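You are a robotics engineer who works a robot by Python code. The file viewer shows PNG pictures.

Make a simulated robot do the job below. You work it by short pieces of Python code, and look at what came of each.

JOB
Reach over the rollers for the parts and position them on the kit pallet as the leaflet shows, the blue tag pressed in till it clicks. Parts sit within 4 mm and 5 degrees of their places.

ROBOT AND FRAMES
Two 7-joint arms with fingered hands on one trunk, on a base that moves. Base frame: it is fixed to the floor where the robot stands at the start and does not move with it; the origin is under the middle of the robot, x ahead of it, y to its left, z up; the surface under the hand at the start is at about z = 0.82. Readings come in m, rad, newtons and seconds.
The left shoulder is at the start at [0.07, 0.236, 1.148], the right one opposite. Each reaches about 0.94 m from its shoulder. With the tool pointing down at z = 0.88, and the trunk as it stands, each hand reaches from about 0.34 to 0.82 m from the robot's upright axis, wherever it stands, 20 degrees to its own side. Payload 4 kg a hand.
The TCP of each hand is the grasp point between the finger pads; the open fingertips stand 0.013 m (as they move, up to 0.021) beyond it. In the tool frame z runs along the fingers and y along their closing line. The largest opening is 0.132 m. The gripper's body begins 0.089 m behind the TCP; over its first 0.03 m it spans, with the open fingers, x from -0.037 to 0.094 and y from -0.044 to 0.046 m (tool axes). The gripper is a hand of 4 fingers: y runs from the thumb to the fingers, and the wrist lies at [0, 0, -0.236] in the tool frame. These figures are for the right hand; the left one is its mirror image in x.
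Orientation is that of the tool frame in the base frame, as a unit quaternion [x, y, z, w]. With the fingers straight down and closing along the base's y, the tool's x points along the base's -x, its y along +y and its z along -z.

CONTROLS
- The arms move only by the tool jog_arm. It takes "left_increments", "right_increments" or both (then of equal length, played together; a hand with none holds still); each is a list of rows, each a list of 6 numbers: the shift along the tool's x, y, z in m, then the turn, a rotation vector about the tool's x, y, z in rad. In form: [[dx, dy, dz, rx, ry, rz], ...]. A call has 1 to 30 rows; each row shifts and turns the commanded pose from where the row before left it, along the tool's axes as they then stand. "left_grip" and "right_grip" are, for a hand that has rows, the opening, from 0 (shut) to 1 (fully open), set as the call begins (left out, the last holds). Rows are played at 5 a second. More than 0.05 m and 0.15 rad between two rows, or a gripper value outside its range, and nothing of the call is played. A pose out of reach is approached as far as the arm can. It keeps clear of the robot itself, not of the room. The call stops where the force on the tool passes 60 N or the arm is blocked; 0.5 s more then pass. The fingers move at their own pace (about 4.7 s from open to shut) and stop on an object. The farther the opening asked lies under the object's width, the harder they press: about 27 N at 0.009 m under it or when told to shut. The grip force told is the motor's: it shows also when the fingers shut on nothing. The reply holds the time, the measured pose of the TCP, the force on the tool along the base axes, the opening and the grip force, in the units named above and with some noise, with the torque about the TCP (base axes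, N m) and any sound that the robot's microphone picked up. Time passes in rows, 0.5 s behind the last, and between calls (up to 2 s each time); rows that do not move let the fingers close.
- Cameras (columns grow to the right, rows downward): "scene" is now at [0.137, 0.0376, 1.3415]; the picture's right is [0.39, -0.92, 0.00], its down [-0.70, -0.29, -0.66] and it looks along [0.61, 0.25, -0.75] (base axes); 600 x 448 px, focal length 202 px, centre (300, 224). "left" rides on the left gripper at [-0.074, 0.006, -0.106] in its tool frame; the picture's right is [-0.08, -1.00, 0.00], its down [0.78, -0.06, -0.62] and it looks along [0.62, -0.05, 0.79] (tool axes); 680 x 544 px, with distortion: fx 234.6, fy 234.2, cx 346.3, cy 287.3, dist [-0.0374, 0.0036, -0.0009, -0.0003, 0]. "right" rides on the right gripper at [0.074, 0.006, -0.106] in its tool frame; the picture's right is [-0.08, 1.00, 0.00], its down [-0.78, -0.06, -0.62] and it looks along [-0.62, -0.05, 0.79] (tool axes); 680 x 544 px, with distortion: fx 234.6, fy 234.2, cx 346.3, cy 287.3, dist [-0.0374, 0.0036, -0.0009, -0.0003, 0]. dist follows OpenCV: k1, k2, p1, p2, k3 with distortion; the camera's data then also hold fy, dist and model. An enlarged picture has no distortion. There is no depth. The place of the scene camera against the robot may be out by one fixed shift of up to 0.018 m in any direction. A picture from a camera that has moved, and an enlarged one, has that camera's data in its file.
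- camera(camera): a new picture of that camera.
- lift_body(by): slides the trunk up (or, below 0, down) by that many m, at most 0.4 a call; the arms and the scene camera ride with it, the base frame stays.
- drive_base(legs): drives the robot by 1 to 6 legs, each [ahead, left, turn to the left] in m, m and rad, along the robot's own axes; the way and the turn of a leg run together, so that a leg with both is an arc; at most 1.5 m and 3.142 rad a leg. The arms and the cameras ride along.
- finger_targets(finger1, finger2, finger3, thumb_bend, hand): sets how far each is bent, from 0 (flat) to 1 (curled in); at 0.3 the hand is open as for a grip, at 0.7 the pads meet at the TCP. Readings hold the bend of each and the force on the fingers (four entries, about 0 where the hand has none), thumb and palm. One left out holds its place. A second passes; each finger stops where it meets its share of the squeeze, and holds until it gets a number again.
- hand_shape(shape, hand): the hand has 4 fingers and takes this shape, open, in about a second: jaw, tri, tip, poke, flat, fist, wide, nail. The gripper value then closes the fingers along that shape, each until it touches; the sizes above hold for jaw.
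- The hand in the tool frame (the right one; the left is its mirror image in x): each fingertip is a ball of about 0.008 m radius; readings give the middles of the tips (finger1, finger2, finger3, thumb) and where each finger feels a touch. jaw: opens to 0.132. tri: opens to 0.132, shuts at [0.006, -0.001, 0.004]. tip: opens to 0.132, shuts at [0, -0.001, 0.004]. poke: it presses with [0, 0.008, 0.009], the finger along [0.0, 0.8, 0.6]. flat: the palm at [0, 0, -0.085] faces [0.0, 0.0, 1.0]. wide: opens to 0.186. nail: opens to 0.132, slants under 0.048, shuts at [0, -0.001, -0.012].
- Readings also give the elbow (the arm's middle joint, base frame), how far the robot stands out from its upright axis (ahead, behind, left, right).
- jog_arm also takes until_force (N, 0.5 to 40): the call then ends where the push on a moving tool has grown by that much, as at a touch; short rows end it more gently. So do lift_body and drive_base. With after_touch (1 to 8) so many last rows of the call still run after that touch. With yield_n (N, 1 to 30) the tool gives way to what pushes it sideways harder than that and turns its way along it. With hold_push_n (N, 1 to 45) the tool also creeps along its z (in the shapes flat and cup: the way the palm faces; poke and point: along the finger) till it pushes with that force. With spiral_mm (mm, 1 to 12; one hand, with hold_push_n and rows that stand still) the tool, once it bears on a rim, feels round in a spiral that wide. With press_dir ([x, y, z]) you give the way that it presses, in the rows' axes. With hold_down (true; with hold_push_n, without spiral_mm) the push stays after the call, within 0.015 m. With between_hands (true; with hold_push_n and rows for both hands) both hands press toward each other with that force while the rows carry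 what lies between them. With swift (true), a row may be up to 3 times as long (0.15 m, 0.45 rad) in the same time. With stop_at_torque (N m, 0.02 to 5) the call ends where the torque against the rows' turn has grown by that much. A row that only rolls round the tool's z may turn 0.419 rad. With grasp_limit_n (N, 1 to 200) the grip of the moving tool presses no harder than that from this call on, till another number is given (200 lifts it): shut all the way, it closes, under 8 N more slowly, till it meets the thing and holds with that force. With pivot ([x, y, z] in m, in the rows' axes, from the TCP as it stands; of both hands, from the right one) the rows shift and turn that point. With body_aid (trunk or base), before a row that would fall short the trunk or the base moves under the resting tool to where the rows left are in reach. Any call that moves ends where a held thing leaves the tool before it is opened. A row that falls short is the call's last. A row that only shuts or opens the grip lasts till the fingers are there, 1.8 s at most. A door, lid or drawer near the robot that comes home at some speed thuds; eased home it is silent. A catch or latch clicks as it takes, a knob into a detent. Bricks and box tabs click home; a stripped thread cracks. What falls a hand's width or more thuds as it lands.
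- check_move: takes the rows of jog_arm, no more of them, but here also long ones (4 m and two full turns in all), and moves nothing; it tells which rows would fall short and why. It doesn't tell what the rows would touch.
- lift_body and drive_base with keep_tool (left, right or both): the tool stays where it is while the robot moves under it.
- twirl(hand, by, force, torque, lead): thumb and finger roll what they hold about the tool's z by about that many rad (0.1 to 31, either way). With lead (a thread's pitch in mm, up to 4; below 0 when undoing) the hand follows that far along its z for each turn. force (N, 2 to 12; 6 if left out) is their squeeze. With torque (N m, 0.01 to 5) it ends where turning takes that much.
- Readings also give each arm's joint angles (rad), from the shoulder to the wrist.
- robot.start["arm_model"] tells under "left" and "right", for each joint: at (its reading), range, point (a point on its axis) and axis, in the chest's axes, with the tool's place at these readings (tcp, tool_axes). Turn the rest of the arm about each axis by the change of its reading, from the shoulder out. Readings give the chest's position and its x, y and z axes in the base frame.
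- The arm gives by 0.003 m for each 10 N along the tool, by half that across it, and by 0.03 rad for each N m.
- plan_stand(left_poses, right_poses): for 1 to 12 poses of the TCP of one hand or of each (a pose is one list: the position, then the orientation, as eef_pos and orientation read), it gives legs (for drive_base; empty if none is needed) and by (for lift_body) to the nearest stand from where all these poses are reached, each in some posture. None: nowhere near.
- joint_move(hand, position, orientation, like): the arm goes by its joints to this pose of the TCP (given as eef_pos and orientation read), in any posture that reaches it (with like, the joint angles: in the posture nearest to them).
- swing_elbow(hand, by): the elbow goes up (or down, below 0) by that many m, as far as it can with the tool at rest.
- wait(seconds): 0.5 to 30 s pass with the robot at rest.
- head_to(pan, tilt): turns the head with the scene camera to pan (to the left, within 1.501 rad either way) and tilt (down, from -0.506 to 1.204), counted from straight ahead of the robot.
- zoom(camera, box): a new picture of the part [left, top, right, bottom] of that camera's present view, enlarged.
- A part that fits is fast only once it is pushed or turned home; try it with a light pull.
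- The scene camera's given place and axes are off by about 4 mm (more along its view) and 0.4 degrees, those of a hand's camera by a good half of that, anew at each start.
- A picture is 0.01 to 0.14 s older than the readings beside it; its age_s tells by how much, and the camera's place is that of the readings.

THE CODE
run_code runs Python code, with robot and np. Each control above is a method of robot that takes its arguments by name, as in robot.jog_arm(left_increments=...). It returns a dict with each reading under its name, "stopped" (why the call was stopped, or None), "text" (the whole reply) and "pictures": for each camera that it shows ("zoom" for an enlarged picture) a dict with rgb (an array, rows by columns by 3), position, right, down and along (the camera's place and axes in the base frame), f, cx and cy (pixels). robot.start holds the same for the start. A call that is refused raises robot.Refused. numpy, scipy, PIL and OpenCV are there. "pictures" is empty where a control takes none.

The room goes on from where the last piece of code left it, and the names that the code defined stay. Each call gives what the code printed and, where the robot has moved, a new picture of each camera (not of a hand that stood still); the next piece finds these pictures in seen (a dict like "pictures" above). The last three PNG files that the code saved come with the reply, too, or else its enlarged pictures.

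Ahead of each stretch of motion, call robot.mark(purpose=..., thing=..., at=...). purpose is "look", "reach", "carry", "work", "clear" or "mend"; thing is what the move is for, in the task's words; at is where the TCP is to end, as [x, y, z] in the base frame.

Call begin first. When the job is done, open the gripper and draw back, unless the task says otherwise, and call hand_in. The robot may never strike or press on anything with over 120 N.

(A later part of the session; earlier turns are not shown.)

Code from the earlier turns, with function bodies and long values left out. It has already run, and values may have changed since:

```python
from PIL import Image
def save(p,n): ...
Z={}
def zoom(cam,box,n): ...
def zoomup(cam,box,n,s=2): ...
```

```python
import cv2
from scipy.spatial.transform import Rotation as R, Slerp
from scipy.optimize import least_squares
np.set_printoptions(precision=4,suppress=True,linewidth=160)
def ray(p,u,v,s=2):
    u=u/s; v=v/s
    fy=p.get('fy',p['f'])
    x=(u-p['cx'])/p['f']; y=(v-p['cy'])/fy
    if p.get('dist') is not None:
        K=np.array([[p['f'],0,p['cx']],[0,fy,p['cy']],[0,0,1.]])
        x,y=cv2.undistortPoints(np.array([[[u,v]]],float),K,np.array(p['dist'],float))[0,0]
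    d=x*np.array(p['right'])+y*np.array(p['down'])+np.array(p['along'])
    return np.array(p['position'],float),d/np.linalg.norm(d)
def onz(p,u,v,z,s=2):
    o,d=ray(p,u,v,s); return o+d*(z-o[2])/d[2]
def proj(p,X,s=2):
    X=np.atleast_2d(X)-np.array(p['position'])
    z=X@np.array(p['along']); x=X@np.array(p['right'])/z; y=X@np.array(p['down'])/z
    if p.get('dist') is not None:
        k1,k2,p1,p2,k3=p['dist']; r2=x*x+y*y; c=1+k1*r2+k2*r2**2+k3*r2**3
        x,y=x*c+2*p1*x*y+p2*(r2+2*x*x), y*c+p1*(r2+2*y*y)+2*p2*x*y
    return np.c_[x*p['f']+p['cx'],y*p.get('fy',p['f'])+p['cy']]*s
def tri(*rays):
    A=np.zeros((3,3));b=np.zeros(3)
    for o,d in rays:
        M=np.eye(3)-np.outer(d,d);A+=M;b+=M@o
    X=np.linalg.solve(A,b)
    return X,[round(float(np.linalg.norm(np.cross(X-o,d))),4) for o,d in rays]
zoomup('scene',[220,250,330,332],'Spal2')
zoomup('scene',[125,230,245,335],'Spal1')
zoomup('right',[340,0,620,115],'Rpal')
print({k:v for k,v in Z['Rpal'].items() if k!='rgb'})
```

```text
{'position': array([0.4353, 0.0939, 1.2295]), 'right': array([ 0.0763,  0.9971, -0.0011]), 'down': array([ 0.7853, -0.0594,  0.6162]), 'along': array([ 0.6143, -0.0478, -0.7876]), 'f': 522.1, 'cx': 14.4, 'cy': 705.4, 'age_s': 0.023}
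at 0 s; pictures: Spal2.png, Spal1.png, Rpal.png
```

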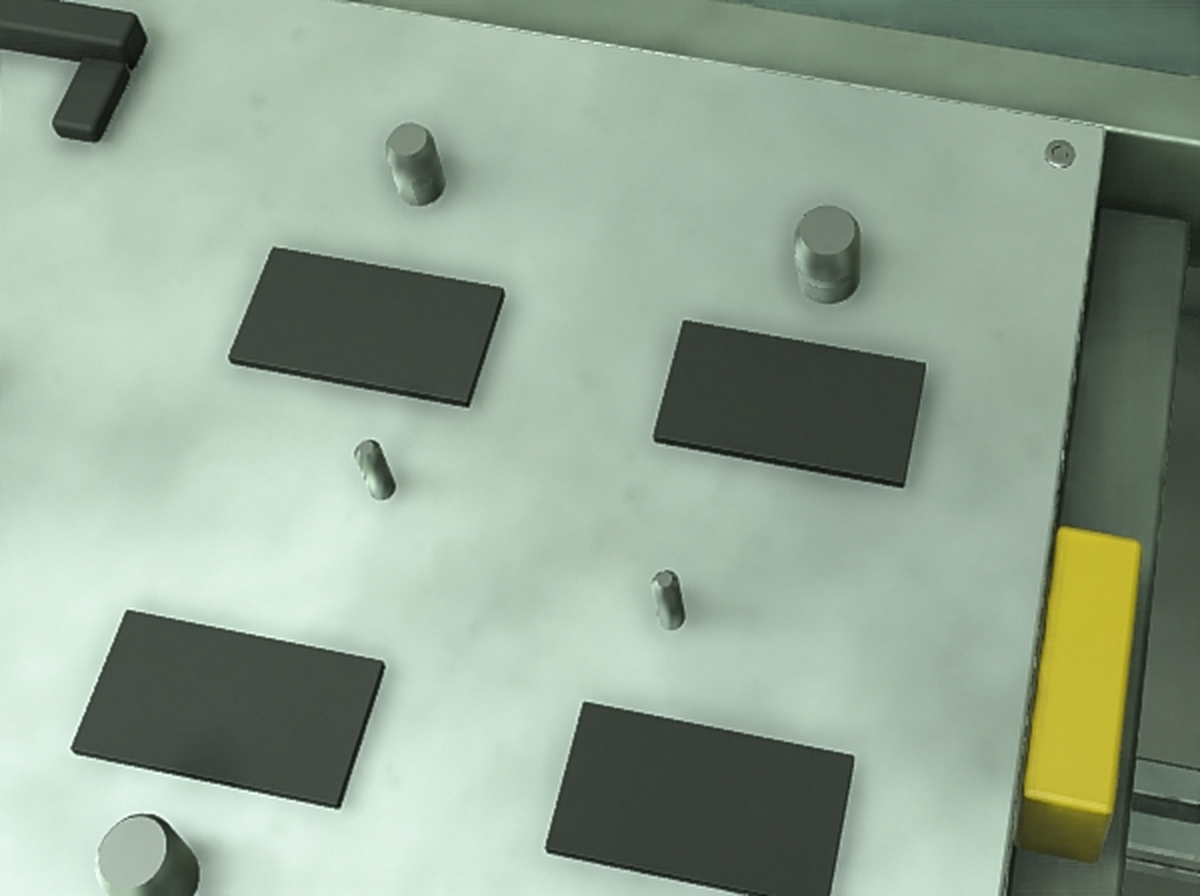

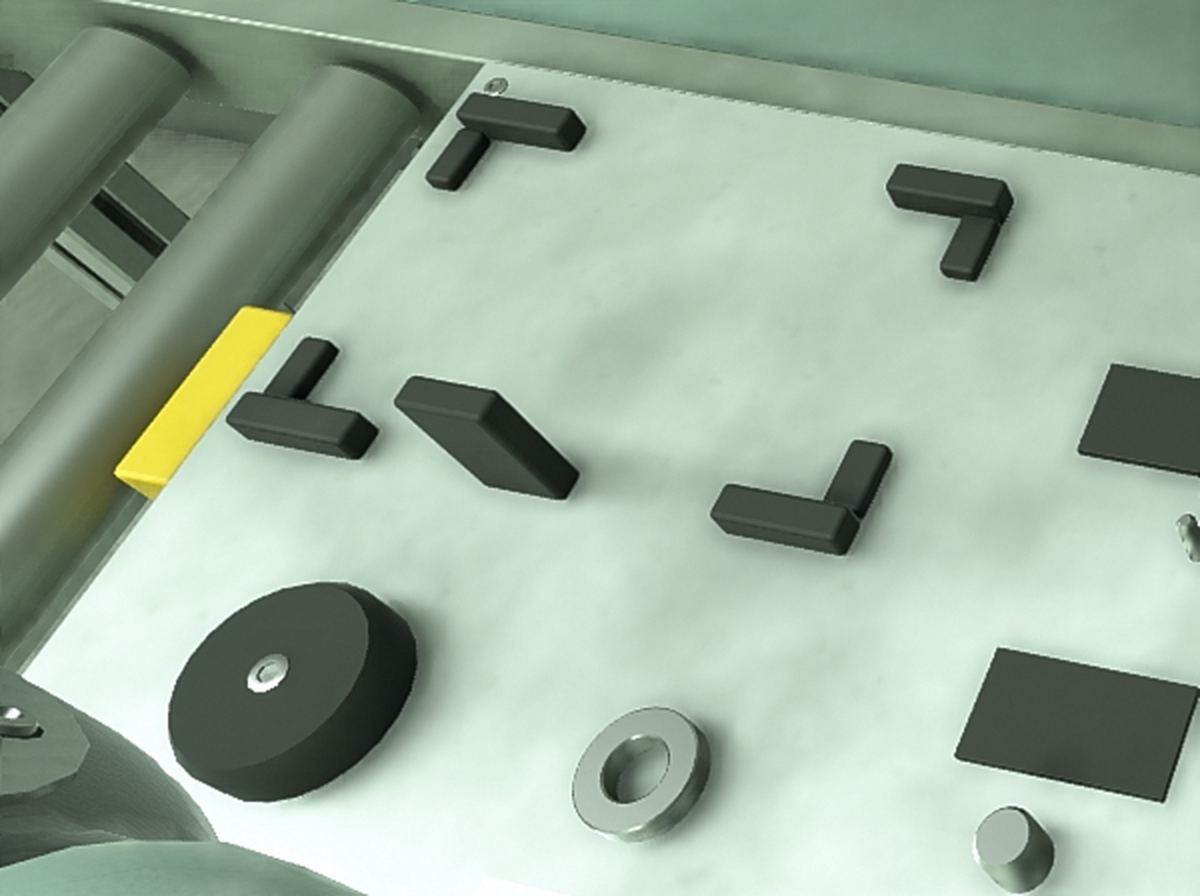

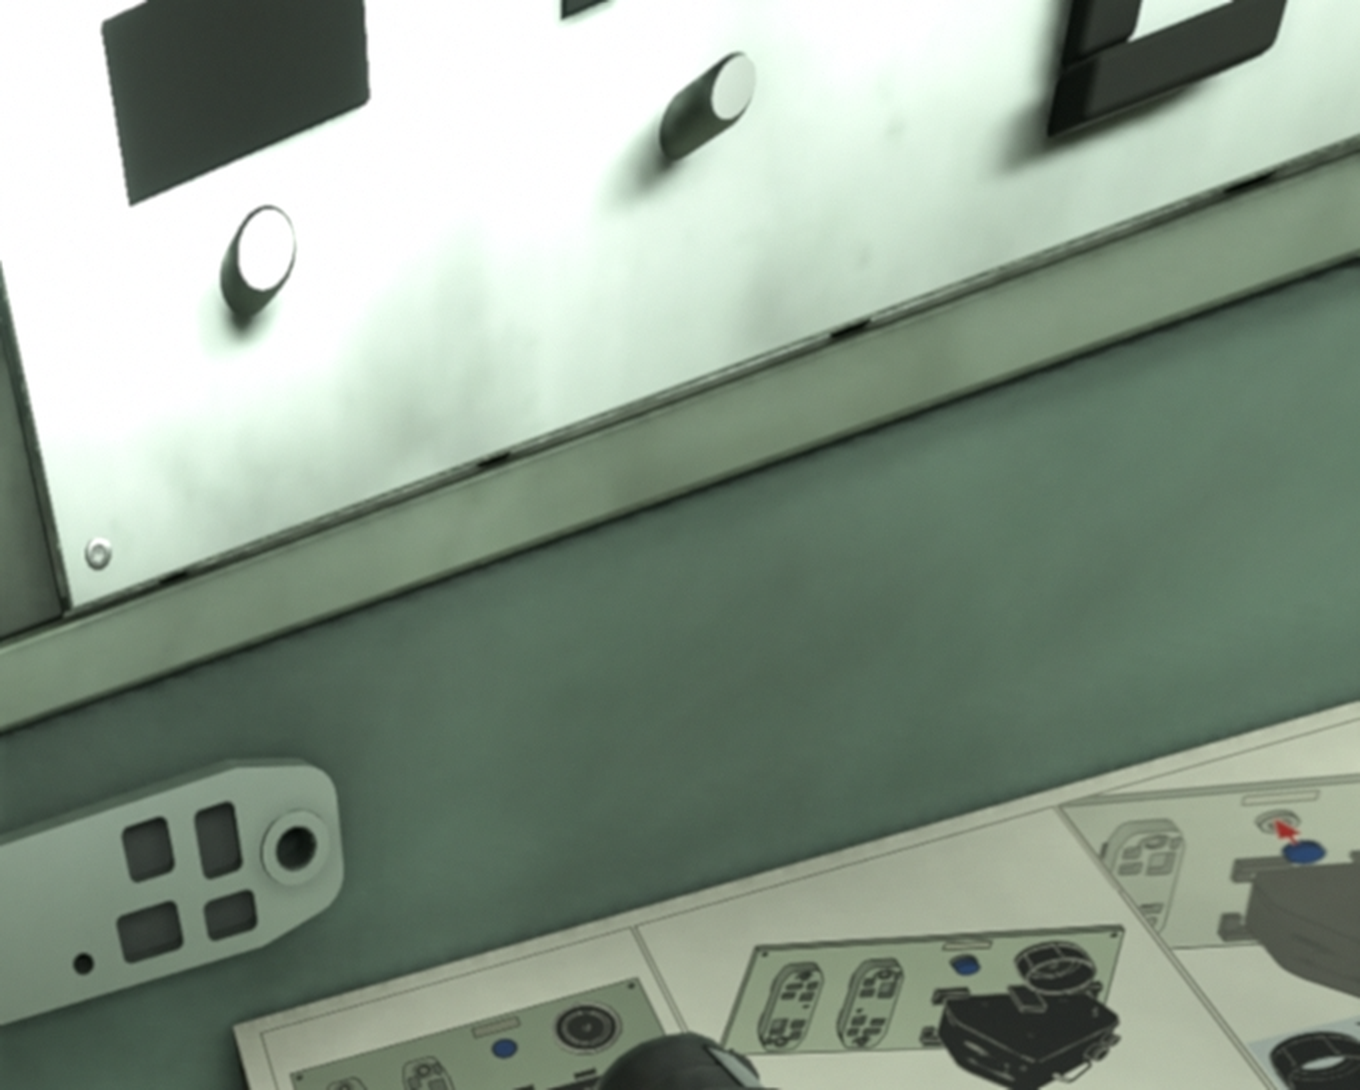

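```python
CAM={}
for n in Z: CAM[n]='left' if n.startswith('L') else 'right' if n.startswith('R') else 'scene'
_z=zoom
def zoom(cam,box,n):
    p=_z(cam,box,n); CAM[n]=cam; return p
OBS=[]
def ob(pic,s=2,**kw):
    for k,(u,v) in kw.items(): OBS.append((k,pic,u*2/s,v*2/s))
ob('Spal2',scrFR=(1060,154),pinAf=(408,139),pinBf=(828,230),padBf_fr=(926,363),padBf_fl=(683,321),padBf_nr=(904,483),padBf_nl=(654,437),padAf_fr=(503,289),padAf_fl=(274,247),padAf_nl=(229,358),padAf_nr=(467,402),
   padAn_fl=(127,610),padAn_fr=(383,661),padAn_nr=(338,804),padAn_nl=(72,748),padBn_fl=(584,702),padBn_fr=(854,756),padBn_nl=(546,848),pinAn=(133,851),pinAm=(367,447),pinBm=(665,579))
ob('Lpal2',scrFR=(1141,122),pinAf=(446,422),pinBf=(891,379),padBf_fr=(904,441),padBf_fl=(667,472),padBf_nr=(851,556),padBf_nl=(630,584),padAf_fr=(496,496),padAf_fl=(272,524),padAf_nl=(256,632),padAf_nr=(467,605),
   padAn_fl=(220,818),padAn_fr=(411,797),padAn_nr=(391,877),padAn_nl=(208,897),padBn_fl=(558,778),padBn_fr=(757,756),padBn_nl=(531,861),pinBn=(631,942),pinAm=(427,708),pinBm=(669,728),scrNR=(708,987))
ob('Rpal',scrFR=(98,552),pinBf=(266,249),pinAf=(733,87),padBf_fr=(130,204),padBf_fl=(369,97))
ob('Spal1',scrFL=(496,86),boss=(267,673),sock=(635,769),pinAn=(1002,835),padAn_fl=(997,648),padAn_nl=(955,756),padAf_fl=(1112,364))
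ob('Lpal1',scrFL=(173,228),boss=(607,961),sock=(953,907),scrNL=(405,1057))
ob('pallet',s=1,scrNR=(487.5,396.5),pinBn=(430.5,318.5))
ob('parts',s=1,p1s=(64,239.5),p1b=(267.5,271.5),p1m=(158.5,240),p2s=(166,122),p2b=(345.5,166),p2m=(250,132))
ob('Rplates',p1s=(1054,228),p1b=(361,437),p1m=(736,402),p2s=(873,892),p2b=(316,947),p2m=(618,963))
ob('Rpal',p1s=(296,848),p1m=(83,964))
COR={c:np.zeros(6) for c in ['scene','left','right']}
def corr(p,c):
    M=np.c_[p['right'],p['down'],p['along']]
    U,_,Vt=np.linalg.svd(M); M=U@Vt
    q=dict(p); q['position']=np.array(p['position'])+M@c[:3]
    M2=M@R.from_rotvec(c[3:]).as_matrix()
    q['right'],q['down'],q['along']=M2.T
    return q
def C(n): return corr(Z[n],COR[CAM[n]])
PT={}
def ba(extra=None,show=True):
    names=sorted({o[0] for o in OBS})
    names=[n for n in names if len({tuple(np.round(Z[o[1]]['position'],2)) for o in OBS if o[0]==n})>1]
    X0=[tri(*[ray(C(o[1]),o[2],o[3]) for o in OBS if o[0]==n])[0] for n in names]
    cams=['scene','left','right']
    sig={'scene':[.011]*3+[.006]*3,'left':[.002,.002,.003]+[.0035]*3,'right':[.002,.002,.003]+[.0035]*3}
    obs=[o for o in OBS if o[0] in names]
    pics=sorted({o[1] for o in obs})
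    def f(x):
        cs={c:x[6*i:6*i+6] for i,c in enumerate(cams)}
        X=dict(zip(names,x[18:].reshape(-1,3)))
        P={n:corr(Z[n],cs[CAM[n]]) for n in pics}
        r=[]
        for k,pic,u,v in obs:
            o,d=ray(P[pic],u,v); w=X[k]-o
            e=w-d*(w@d)
            r+=list(e/0.0004)
        for c in cams: r+=list(cs[c]/sig[c])
        if extra: r+=list(extra(X))
        return np.array(r)
    s=least_squares(f,np.r_[np.concatenate([COR[c] for c in cams]),np.ravel(X0)],x_scale=1e-3,loss='soft_l1',f_scale=2)
    for i,c in enumerate(cams): COR[c]=s.x[6*i:6*i+6]
    PT.update(dict(zip(names,s.x[18:].reshape(-1,3))))
    res=np.linalg.norm(s.fun[:3*len(obs)].reshape(-1,3),axis=1)*0.4
    print('rms mm',np.sqrt((res**2).mean()),'worst',[(obs[i][0],obs[i][1],round(res[i],2)) for i in np.argsort(-res)[:4]])
    print(COR)
    if show:
        for n in names: print(n,PT[n])
ba()
```

```text
rms mm 0.1258616403837016 worst [('pinBf', 'Lpal2', np.float64(0.36)), ('padBf_fr', 'Rpal', np.float64(0.32)), ('pinBf', 'Rpal', np.float64(0.29)), ('padBf_fr', 'Lpal2', np.float64(0.28))]
{'scene': array([-0.0077, -0.0017,  0.01  ,  0.0015,  0.0005,  0.0018]), 'left': array([-0.    , -0.0002,  0.0024, -0.0009, -0.0005, -0.0007]), 'right': array([-0.0003,  0.001 , -0.0014, -0.0004, -0.0001, -0.0001])}
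boss [0.1524 0.4382 0.8532]
p1b [0.541  0.0147 0.8418]
p1m [0.5406 0.1046 0.8391]
p1s [0.5084 0.1765 0.8426]
p2b [ 0.6846 -0.0267  0.8418]
p2m [0.6992 0.0621 0.8385]
p2s [0.6769 0.1382 0.8432]
padAf_fl [0.3257 0.2856 0.8351]
padAf_fr [0.3375 0.2272 0.8357]
padAf_nl [0.2965 0.279  0.8359]
padAf_nr [0.3088 0.2209 0.8359]
padAn_fl [0.2374 0.2672 0.8351]
padAn_fr [0.2497 0.2088 0.8356]
padAn_nl [0.2087 0.2607 0.8355]
padAn_nr [0.2211 0.2023 0.8359]
padBf_fl [0.347  0.1829 0.8349]
padBf_fr [0.3596 0.1245 0.8354]
padBf_nl [0.3181 0.1765 0.8354]
padBf_nr [0.3304 0.1184 0.8355]
padBn_fl [0.2592 0.1644 0.8348]
padBn_fr [0.2714 0.1061 0.8352]
padBn_nl [0.2304 0.158  0.8355]
pinAf [0.3563 0.2613 0.8552]
pinAm [0.2846 0.2302 0.8541]
pinBf [0.3737 0.1559 0.8547]
pinBm [0.2841 0.1557 0.8534]
pinBn [0.2122 0.1238 0.853 ]
scrFL [0.3349 0.5521 0.8334]
scrFR [0.4272 0.1142 0.8321]
scrNR [0.1846 0.0632 0.8318]
sock [0.1723 0.335  0.8419]
at 0 s; pictures: none, as the robot has not moved
```

```python
def extra(X):
    zs=np.array([X[k][2] for k in X if k.startswith('pad')])
    r=list((zs-zs.mean())/0.0004)
    zs=np.array([X[k][2] for k in X if k.startswith('scr')]); r+=list((zs-zs.mean())/0.0003)
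    zs=np.array([X[k][2] for k in ['p1s','p1b','p2s','p2b']]); r+=list((zs-zs.mean())/0.0005)
    return r
ba(extra,False)
d1=PT['scrFR']-PT['scrNR']; d2=PT['scrFL']-PT['scrFR']
print(np.degrees(np.arctan2(d1[1],d1[0])),np.degrees(np.arctan2(-d2[0],d2[1])),np.linalg.norm(d1),np.linalg.norm(d2))
TH=np.arctan2(-d2[0],d2[1])
def Rz(a): return R.from_rotvec([0,0,a]).as_matrix()
def pal(X): return (np.asarray(X)@Rz(TH))
def unpal(X): return (np.asarray(X)@Rz(TH).T)
for k in PT: print(k,PT[k],pal(PT[k]))
for k,(u,v) in dict(nl=(385,565),nr=(755,690),fr=(940,530)).items(): 
    X=onz(C('housing'),u,v,0.82); print('housing',k,X,pal(X))
X,e=tri(ray(C('housing'),619,776),ray(C('Ltag'),662,548)); print('tag top',X,e,pal(X))
X,e=tri(ray(C('parts'),497,263,1),ray(C('Rring'),616,612)); print('ring top',X,e,pal(X))
X,e=tri(ray(C('leaf'),509,430,1),ray(C('Rplates'),962,497)); print('leaf bottom right',X,e,pal(X))
Z['S0']=robot.start['pictures']['scene'];CAM['S0']='scene'
Z['R0']=robot.start['pictures']['right'];CAM['R0']='right'
Z['L0']=robot.start['pictures']['left'];CAM['L0']='left'
X,e=tri(ray(C('leaf'),74,369,1),ray(C('R0'),665,128,1)); print('leaf bottom left',X,e,pal(X))
def ortho(p,z,c,half,res,name=None,s=1):
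    # pallet-aligned top view: up = far, left = left
    n0=int(2*half[0]/res); n1=int(2*half[1]/res)
    a=c[0]+half[0]-(np.arange(n0)+.5)*res; b=c[1]+half[1]-(np.arange(n1)+.5)*res
    A,B=np.meshgrid(a,b,indexing='ij')
    X=unpal(np.c_[A.ravel(),B.ravel(),np.full(A.size,z)])
    uv=proj(p,X,1).reshape(n0,n1,2).astype(np.float32)-.5
    im=cv2.remap(np.asarray(p['rgb']),uv[...,0],uv[...,1],cv2.INTER_CUBIC)
    if name: Image.fromarray(im).save(name)
    return im
def grid(im,c,half,res,step=0.01):
    im=im.copy(); ov=im.copy()
    for a in np.arange(np.ceil((c[0]-half[0])/step),(c[0]+half[0])/step)*step:
        r=int(round((c[0]+half[0]-a)/res)); cv2.line(ov,(0,r),(im.shape[1],r),(255,0,0),1); cv2.putText(ov,'%d'%round(a*1000),(0,r-2),0,.4,(255,255,0),1)
    for b in np.arange(np.ceil((c[1]-half[1])/step),(c[1]+half[1])/step)*step:
        r=int(round((c[1]+half[1]-b)/res)); cv2.line(ov,(r,0),(r,im.shape[0]),(255,0,0),1); cv2.putText(ov,'%d'%round(b*1000),(r+1,12),0,.4,(255,255,0),1)
    return cv2.addWeighted(im,.45,ov,.55,0)
c=(0.32,0.40);half=(.14,.11);res=.00025
Image.fromarray(grid(ortho(C('Lpal1'),0.832,c,half,res),c,half,res)).save('o1.png')
Image.fromarray(grid(ortho(C('Spal1'),0.832,c,half,res),c,half,res)).save('o2.png')
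c=(0.4,0.25);half=(.45,.65);res=.001
Image.fromarray(grid(ortho(C('S0'),0.82,c,half,res),c,half,res,.05)).save('o3.png')
```

```text
rms mm 0.14912730770148616 worst [('pinBf', 'Lpal2', np.float64(0.37)), ('padBf_fr', 'Lpal2', np.float64(0.31)), ('padBf_fr', 'Rpal', np.float64(0.3)), ('pinBf', 'Rpal', np.float64(0.28))]
{'scene': array([-0.0085, -0.0029,  0.0103, -0.0004,  0.0017,  0.0004]), 'left': array([ 0.    , -0.0002,  0.0024, -0.0013,  0.0001, -0.0002]), 'right': array([-0.0003,  0.0009, -0.0016, -0.0004,  0.0001, -0.0001])}
11.862574586169409 11.900799746768213 0.2476187425891805 0.4472981202357018
boss [0.1524 0.4379 0.8533] [0.2395 0.397  0.8533]
p1b [0.5406 0.0149 0.8427] [ 0.5321 -0.0969  0.8427]
p1m [0.5404 0.1047 0.8395] [ 0.5504 -0.009   0.8395]
p1s [0.5082 0.1766 0.8427] [0.5337 0.068  0.8427]
p2b [ 0.6839 -0.0264  0.8427] [ 0.6637 -0.1669  0.8427]
p2m [0.6989 0.0622 0.8388] [ 0.6967 -0.0833  0.8388]
p2s [0.6772 0.1384 0.8428] [ 0.6912 -0.0043  0.8428]
padAf_fl [0.3255 0.2853 0.8357] [0.3774 0.2121 0.8357]
padAf_fr [0.3375 0.227  0.836 ] [0.3771 0.1526 0.836 ]
padAf_nl [0.2965 0.2788 0.836 ] [0.3476 0.2117 0.836 ]
padAf_nr [0.3088 0.2207 0.8361] [0.3477 0.1523 0.8361]
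padAn_fl [0.2375 0.267  0.8357] [0.2874 0.2123 0.8357]
padAn_fr [0.2497 0.2087 0.836 ] [0.2874 0.1527 0.836 ]
padAn_nl [0.2088 0.2606 0.8359] [0.258  0.2119 0.8359]
padAn_nr [0.2211 0.2022 0.8361] [0.258  0.1522 0.8361]
padBf_fl [0.3469 0.1829 0.8357] [0.3772 0.1074 0.8357]
padBf_fr [0.3595 0.1245 0.8359] [0.3775 0.0477 0.8359]
padBf_nl [0.3181 0.1764 0.8359] [0.3477 0.1071 0.8359]
padBf_nr [0.3304 0.1184 0.836 ] [0.3477 0.0477 0.836 ]
padBn_fl [0.2593 0.1644 0.8357] [0.2876 0.1074 0.8357]
padBn_fr [0.2714 0.1061 0.8359] [0.2875 0.0478 0.8359]
padBn_nl [0.2304 0.158  0.836 ] [0.258  0.1071 0.836 ]
pinAf [0.3562 0.2612 0.8556] [0.4024 0.1821 0.8556]
pinAm [0.2846 0.2301 0.8545] [0.3259 0.1665 0.8545]
pinBf [0.3736 0.1559 0.8552] [0.3977 0.0755 0.8552]
pinBm [0.2841 0.1557 0.8539] [0.3101 0.0938 0.8539]
pinBn [0.2123 0.1238 0.8536] [0.2333 0.0773 0.8536]
scrFL [0.3348 0.5519 0.8327] [0.4414 0.471  0.8327]
scrFR [0.427  0.1142 0.8327] [0.4414 0.0237 0.8327]
scrNR [0.1847 0.0633 0.8326] [0.1938 0.0239 0.8326]
sock [0.1724 0.3348 0.8422] [0.2377 0.292  0.8422]
housing nl [0.4842 0.8476 0.82  ] [0.6486 0.7296 0.82  ]
housing nr [0.4846 0.6798 0.82  ] [0.6143 0.5652 0.82  ]
housing fr [0.5748 0.6814 0.82  ] [0.7029 0.5482 0.82  ]
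tag top [0.4265 0.669  0.837 ] [0.0003, 0.0003] [0.5553 0.5667 0.837 ]
ring top [ 0.5951 -0.1431  0.8679] [0.0007, 0.0007] [ 0.5528 -0.2627  0.8679]
leaf bottom right [0.5722 0.1609 0.8241] [0.001, 0.001] [0.593  0.0395 0.8241]
leaf bottom left [0.4845 0.5706 0.8249] [0.0009, 0.0009] [0.5918 0.4585 0.8249]
at 0 s; pictures: o1.png, o2.png, o3.png
```

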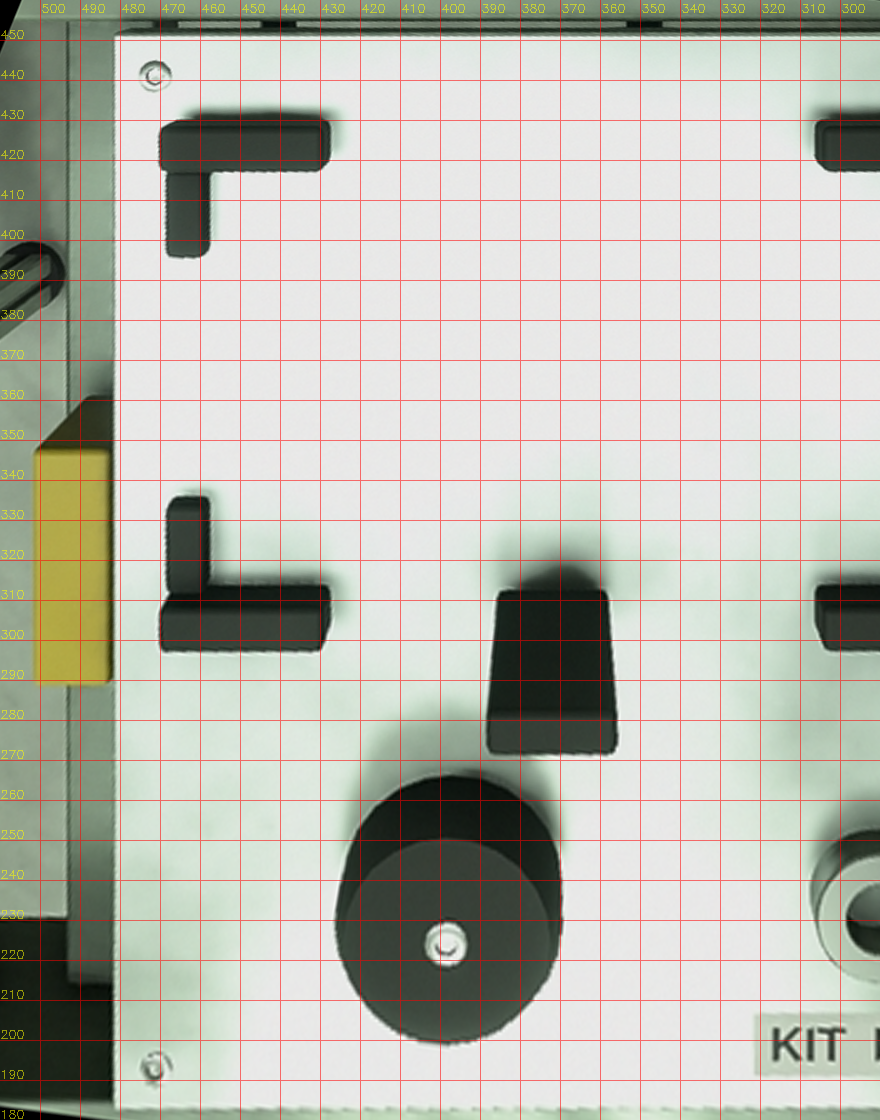

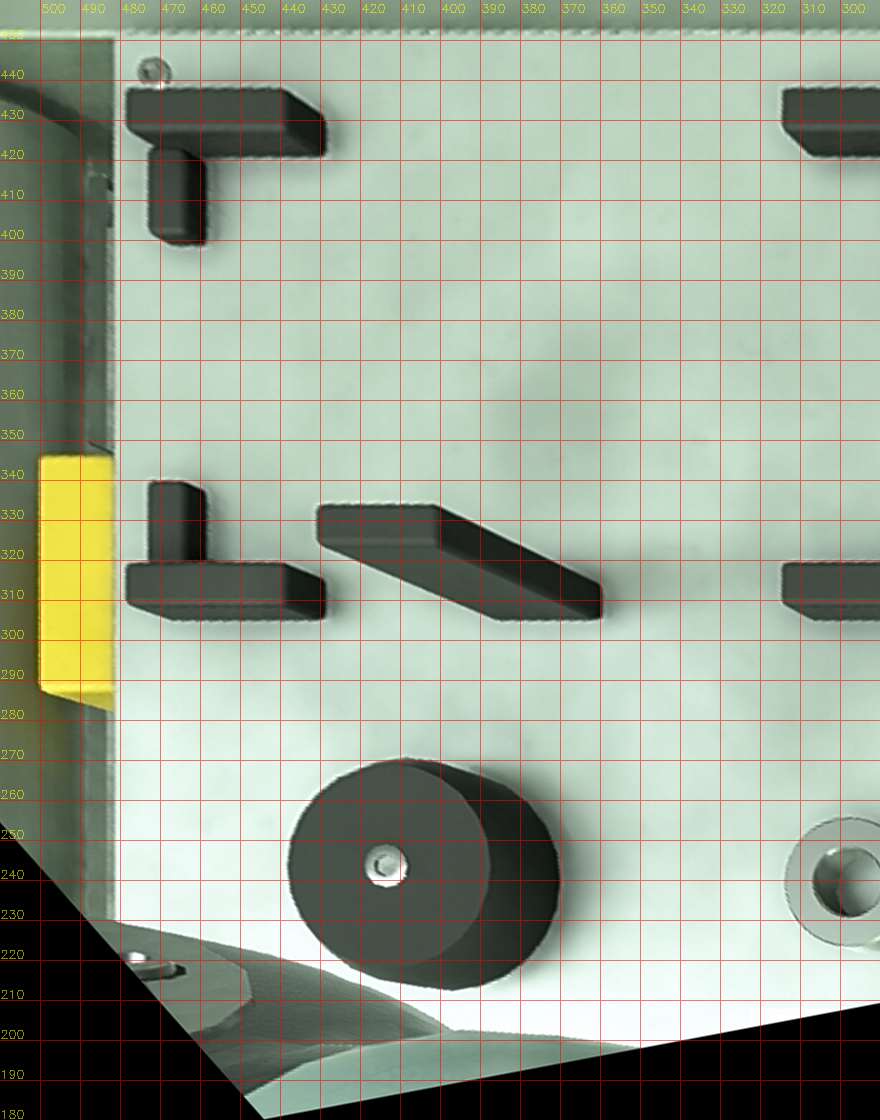

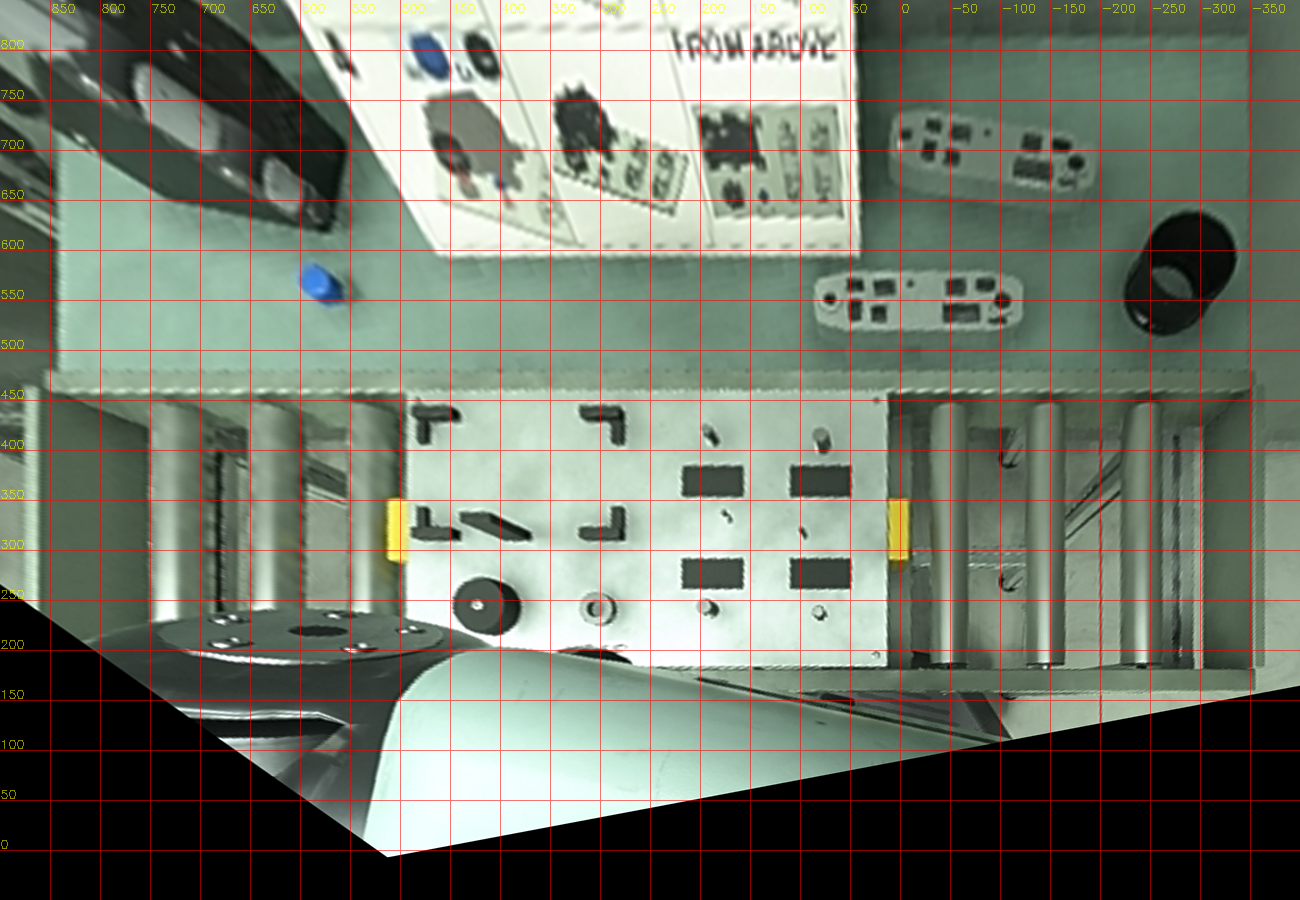

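```python
zoomup('scene',[270,250,530,448],'under')
zoomup('left',[0,130,330,400],'Lunder')
# rectify the FROM ABOVE panel by its four screws
src=np.float32([[193,257],[945,351],[895,760],[168,660]])/2-.5
c=(0.3176,0.2474);half=(.14,.245);res=.00035
dstp=np.array([[.4414,.471],[.4414,.0238],[.1938,.0238],[.1938,.471]])
dst=np.float32([[(c[1]+half[1]-b)/res,(c[0]+half[0]-a)/res] for a,b in dstp])
Hh=cv2.getPerspectiveTransform(src,dst)
im=cv2.warpPerspective(Z['above']['rgb'],Hh,(int(2*half[1]/res),int(2*half[0]/res)),flags=cv2.INTER_CUBIC)
ABOVE=im
Image.fromarray(grid(im,c,half,res,.02)).save('o3.png')
for n,(u,v) in [('S0',(363,290)),('S0',(362,335)),('L0',(210,199)),('L0',(265,196))]:
    print(n,pal(onz(C(n),u,v,0,1)))
```

```text
S0 [ 0.785  -0.3014  0.    ]
S0 [ 0.5029 -0.2912  0.    ]
L0 [0.2045 1.0948 0.    ]
L0 [0.1795 0.8134 0.    ]
at 0 s; pictures: under.png, Lunder.png, o3.png
```

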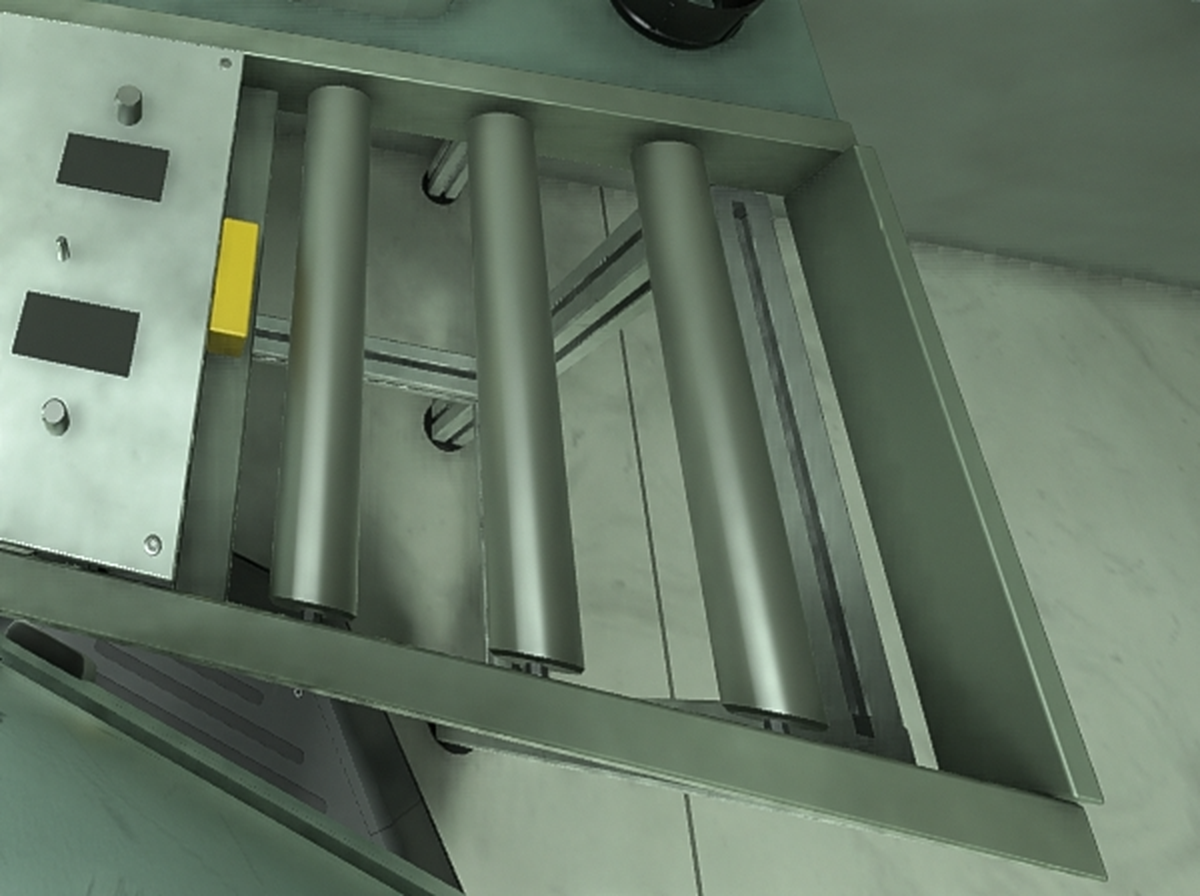

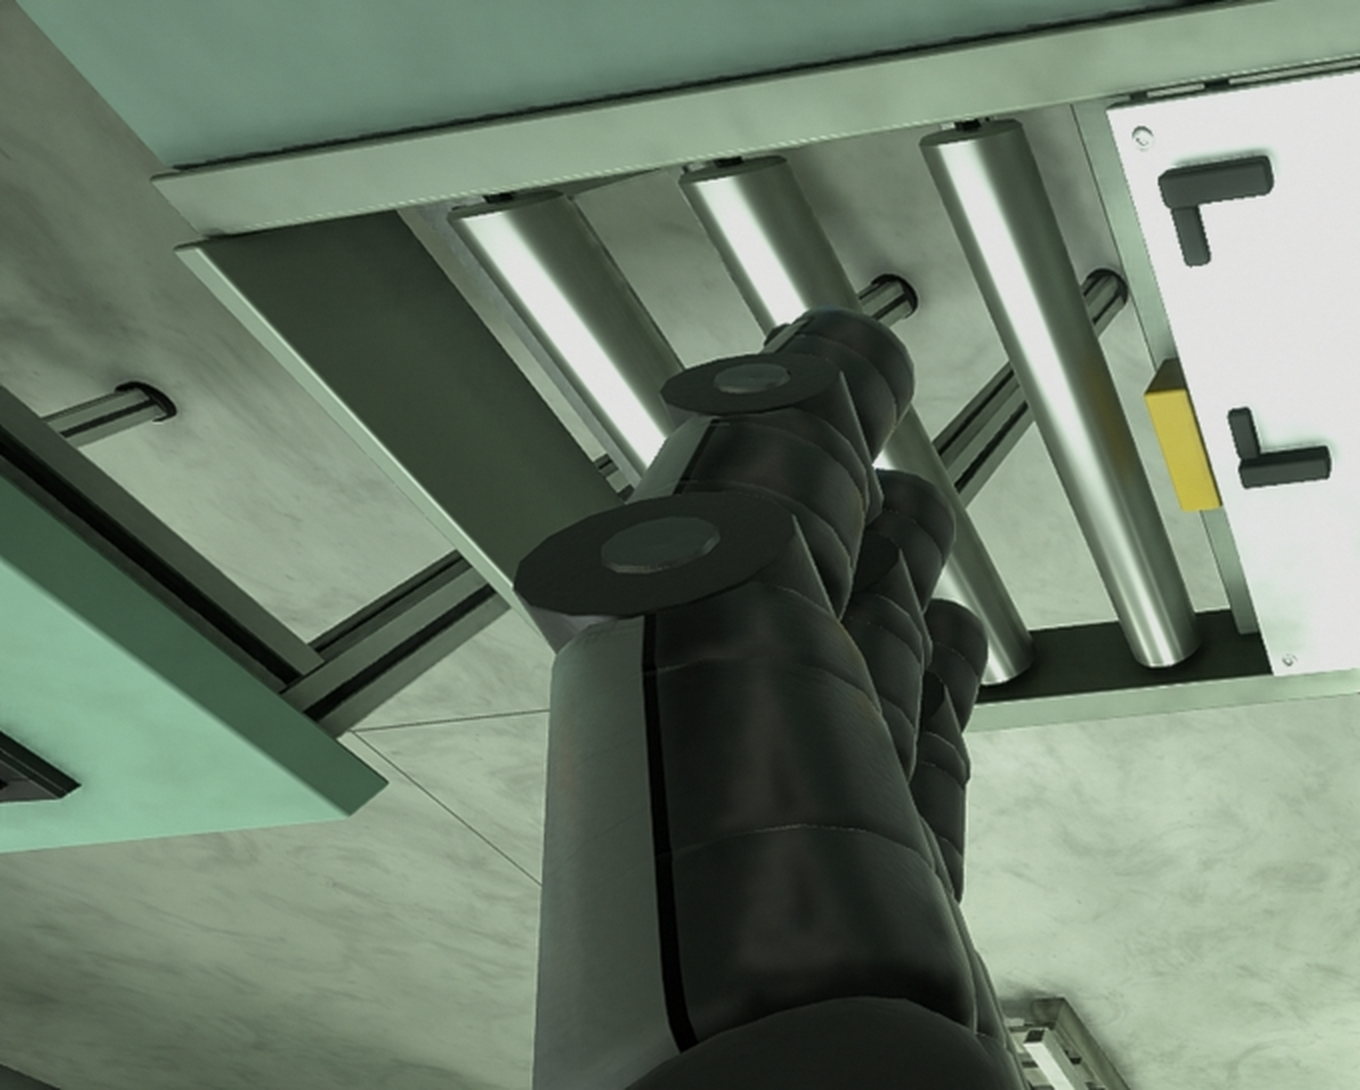

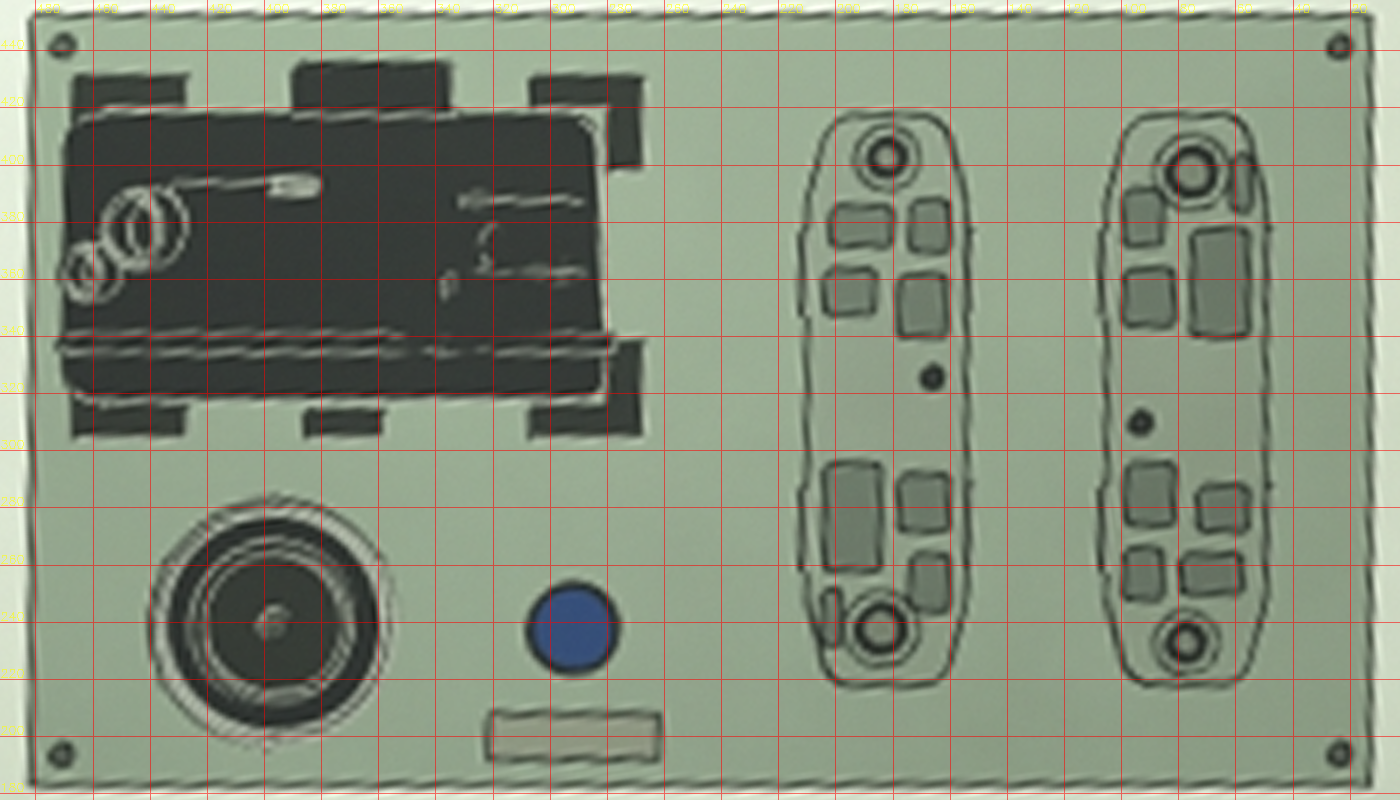

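```python
R0=np.array([[-1,0,0],[0,1,0],[0,0,-1.]])
def ori(yaw_deg,pallet=True): return Rz(np.radians(yaw_deg)+(TH if pallet else 0))@R0
def pose(p,yaw): return [float(x) for x in list(unpal(p))+list(R.from_matrix(ori(yaw)).as_quat())]
Lp=[pose([.676,.637,.91],78),pose([.676,.637,1.02],78),pose([.3675,.3675,.92],90),pose([.3675,.3675,1.0],90),pose([.555,.567,.835],60),pose([.238,.292,.85],0)]
Rp=[pose([.533,-.017,.835],90),pose([.678,-.088,.835],80),pose([.678,-.088,.93],80),pose([.318,.182,.85],0),pose([.318,.077,.85],180),pose([.553,-.263,.85],90),pose([.2395,.397,.865],0)]
for a,b in [(Lp,Rp),(Lp,None),(None,Rp),(Lp[:4],None),(None,Rp[:5]),(None,Rp[5:]),(Lp[4:],None)]:
    kw={}
    if a: kw['left_poses']=a
    if b: kw['right_poses']=b
    try: print(robot.plan_stand(**kw)['text'])
    except Exception as e: print('ERR',e)
AM=robot.start['arm_model']
def fk(side,q,links=False):
    m=AM[side]; T=np.eye(4); pts=[]
    for i in range(7):
        p=np.array(m['point'][i]); ax=np.array(m['axis'][i]); ax=ax/np.linalg.norm(ax)
        pts.append(T[:3,:3]@p+T[:3,3])
        M=R.from_rotvec(ax*(q[i]-m['at'][i])).as_matrix()
        Ti=np.eye(4);Ti[:3,:3]=M;Ti[:3,3]=p-M@p; T=T@Ti
    P=T[:3,:3]@np.array(m['tcp'])+T[:3,3]; M=T[:3,:3]@np.array(m['tool_axes']).T
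    return (P,M,np.array(pts)) if links else (P,M)
def ik(side,P,M,stand,q0=None,w=1e-3):
    # stand: (a,b,heading rel. base,chest z)
    c=unpal([stand[0],stand[1],stand[3]]); B=Rz(stand[2])
    Pl=B.T@(P-c); Ml=B.T@M
    rg=np.array(AM[side]['range']); q0=np.array(AM[side]['at'] if q0 is None else q0)
    q0=np.clip(q0,rg[:,0]+.011,rg[:,1]-.011)
    def f(q):
        p,m=fk(side,q); return np.r_[p-Pl,0.3*R.from_matrix(m@Ml.T).as_rotvec(),w*(q-q0)]
    s=least_squares(f,q0,bounds=(rg[:,0]+.01,rg[:,1]-.01))
    return s.x,np.linalg.norm(s.fun[:6])
for st in [(-.03,.25,TH,1.148),(-.08,.28,TH,1.148)]:
    print(st)
    for side,L in [('left',Lp),('right',Rp)]:
        for p in L:
            q,e=ik(side,np.array(p[:3]),R.from_quat(p[3:]).as_matrix(),st)
            print(side,pal(p[:3]),np.round(q,2),round(e,4))
```

```text
legs: [[0.075, 0.225, 0.0], [0.0, 0.0, 0.262]]
by: 0.3
legs: [[-0.075, 0.375, 0.0]]
by: 0.0
legs: [[0.0, 0.15, 0.0], [0.0, 0.0, 0.524]]
by: 0.2
legs: [[0.0, 0.375, 0.0]]
by: 0.0
legs: [[0.0, 0.0, 0.524]]
by: 0.0
legs: [[-0.075, 0.075, 0.0], [0.0, 0.0, 0.524]]
by: 0.0
legs: [[0.0, 0.075, 0.0]]
by: 0.2
(-0.03, 0.25, np.float64(0.2077081392016127), 1.148)
left [0.676 0.637 0.91 ] [-1.14  2.56  0.82  1.05 -1.19  0.53 -1.32] 0.0449
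left [0.676 0.637 1.02 ] [-1.06  2.56  1.    0.94 -1.46  0.48 -1.48] 0.0562
left [0.3675 0.3675 0.92  ] [-1.14  2.56  1.37  2.24 -1.38  0.31  0.08] 0.0016
left [0.3675 0.3675 1.    ] [-0.99  2.56  1.46  2.19 -1.46  0.52  0.03] 0.0005
left [0.555 0.567 0.835] [-1.05  2.56  0.62  1.55 -0.94  0.45 -1.2 ] 0.0
left [0.238 0.292 0.85 ] [-1.14  2.56  1.22  2.5  -1.06  0.17 -1.24] 0.0753
right [ 0.533 -0.017  0.835] [ 2.15  0.5  -2.56  1.69 -0.85  0.43 -0.48] 0.0
right [ 0.678 -0.088  0.835] [ 1.78  0.26 -2.56  0.68 -1.06  0.83 -0.85] 0.0
right [ 0.678 -0.088  0.93 ] [ 1.86  0.19 -2.56  0.5  -1.35  0.94 -1.12] 0.003
right [0.318 0.182 0.85 ] [ 2.08  0.31 -2.04  2.31 -1.03  0.16  1.94] 0.0
right [0.318 0.077 0.85 ] [ 2.27  0.55 -2.34  2.45 -0.91  0.13 -1.43] 0.0
right [ 0.553 -0.263  0.85 ] [ 2.06  0.8  -2.56  1.19 -1.11  0.53 -1.23] 0.0
right [0.2395 0.397  0.865 ] [ 2.01 -0.3  -1.75  1.92 -1.14  0.29  2.25] 0.0
(-0.08, 0.28, np.float64(0.2077081392016127), 1.148)
left [0.676 0.637 0.91 ] [-1.14  2.56  0.84  1.08 -1.1   0.49 -1.24] 0.082
left [0.676 0.637 1.02 ] [-1.14  2.56  1.18  0.92 -1.46  0.34 -1.45] 0.0887
left [0.3675 0.3675 0.92  ] [-1.14  2.56  1.33  2.1  -1.32  0.3  -0.05] 0.03
left [0.3675 0.3675 1.    ] [-1.06  2.56  1.47  2.05 -1.46  0.45 -0.08] 0.0296
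left [0.555 0.567 0.835] [-1.14  2.56  0.79  1.44 -1.02  0.41 -1.26] 0.0257
left [0.238 0.292 0.85 ] [-1.14  2.56  1.23  2.46 -1.04  0.12 -1.27] 0.0859
right [ 0.533 -0.017  0.835] [ 2.07  0.47 -2.56  1.44 -0.88  0.53 -0.63] 0.0
right [ 0.678 -0.088  0.835] [ 1.66  0.21 -2.56  0.38 -1.08  0.89 -0.99] 0.0318
right [ 0.678 -0.088  0.93 ] [ 1.83  0.21 -2.56  0.44 -1.24  0.91 -1.09] 0.0386
right [0.318 0.182 0.85 ] [ 2.09  0.39 -2.12  2.21 -1.03  0.2   1.73] 0.0
right [0.318 0.077 0.85 ] [ 2.36  0.53 -2.53  2.31 -0.8   0.2  -1.62] 0.0
right [ 0.553 -0.263  0.85 ] [ 1.84  0.61 -2.56  0.68 -1.16  0.77 -1.45] 0.0
right [0.2395 0.397  0.865 ] [ 2.01 -0.18 -1.81  1.92 -1.12  0.3   2.12] 0.0
at 0 s; pictures: scene
```

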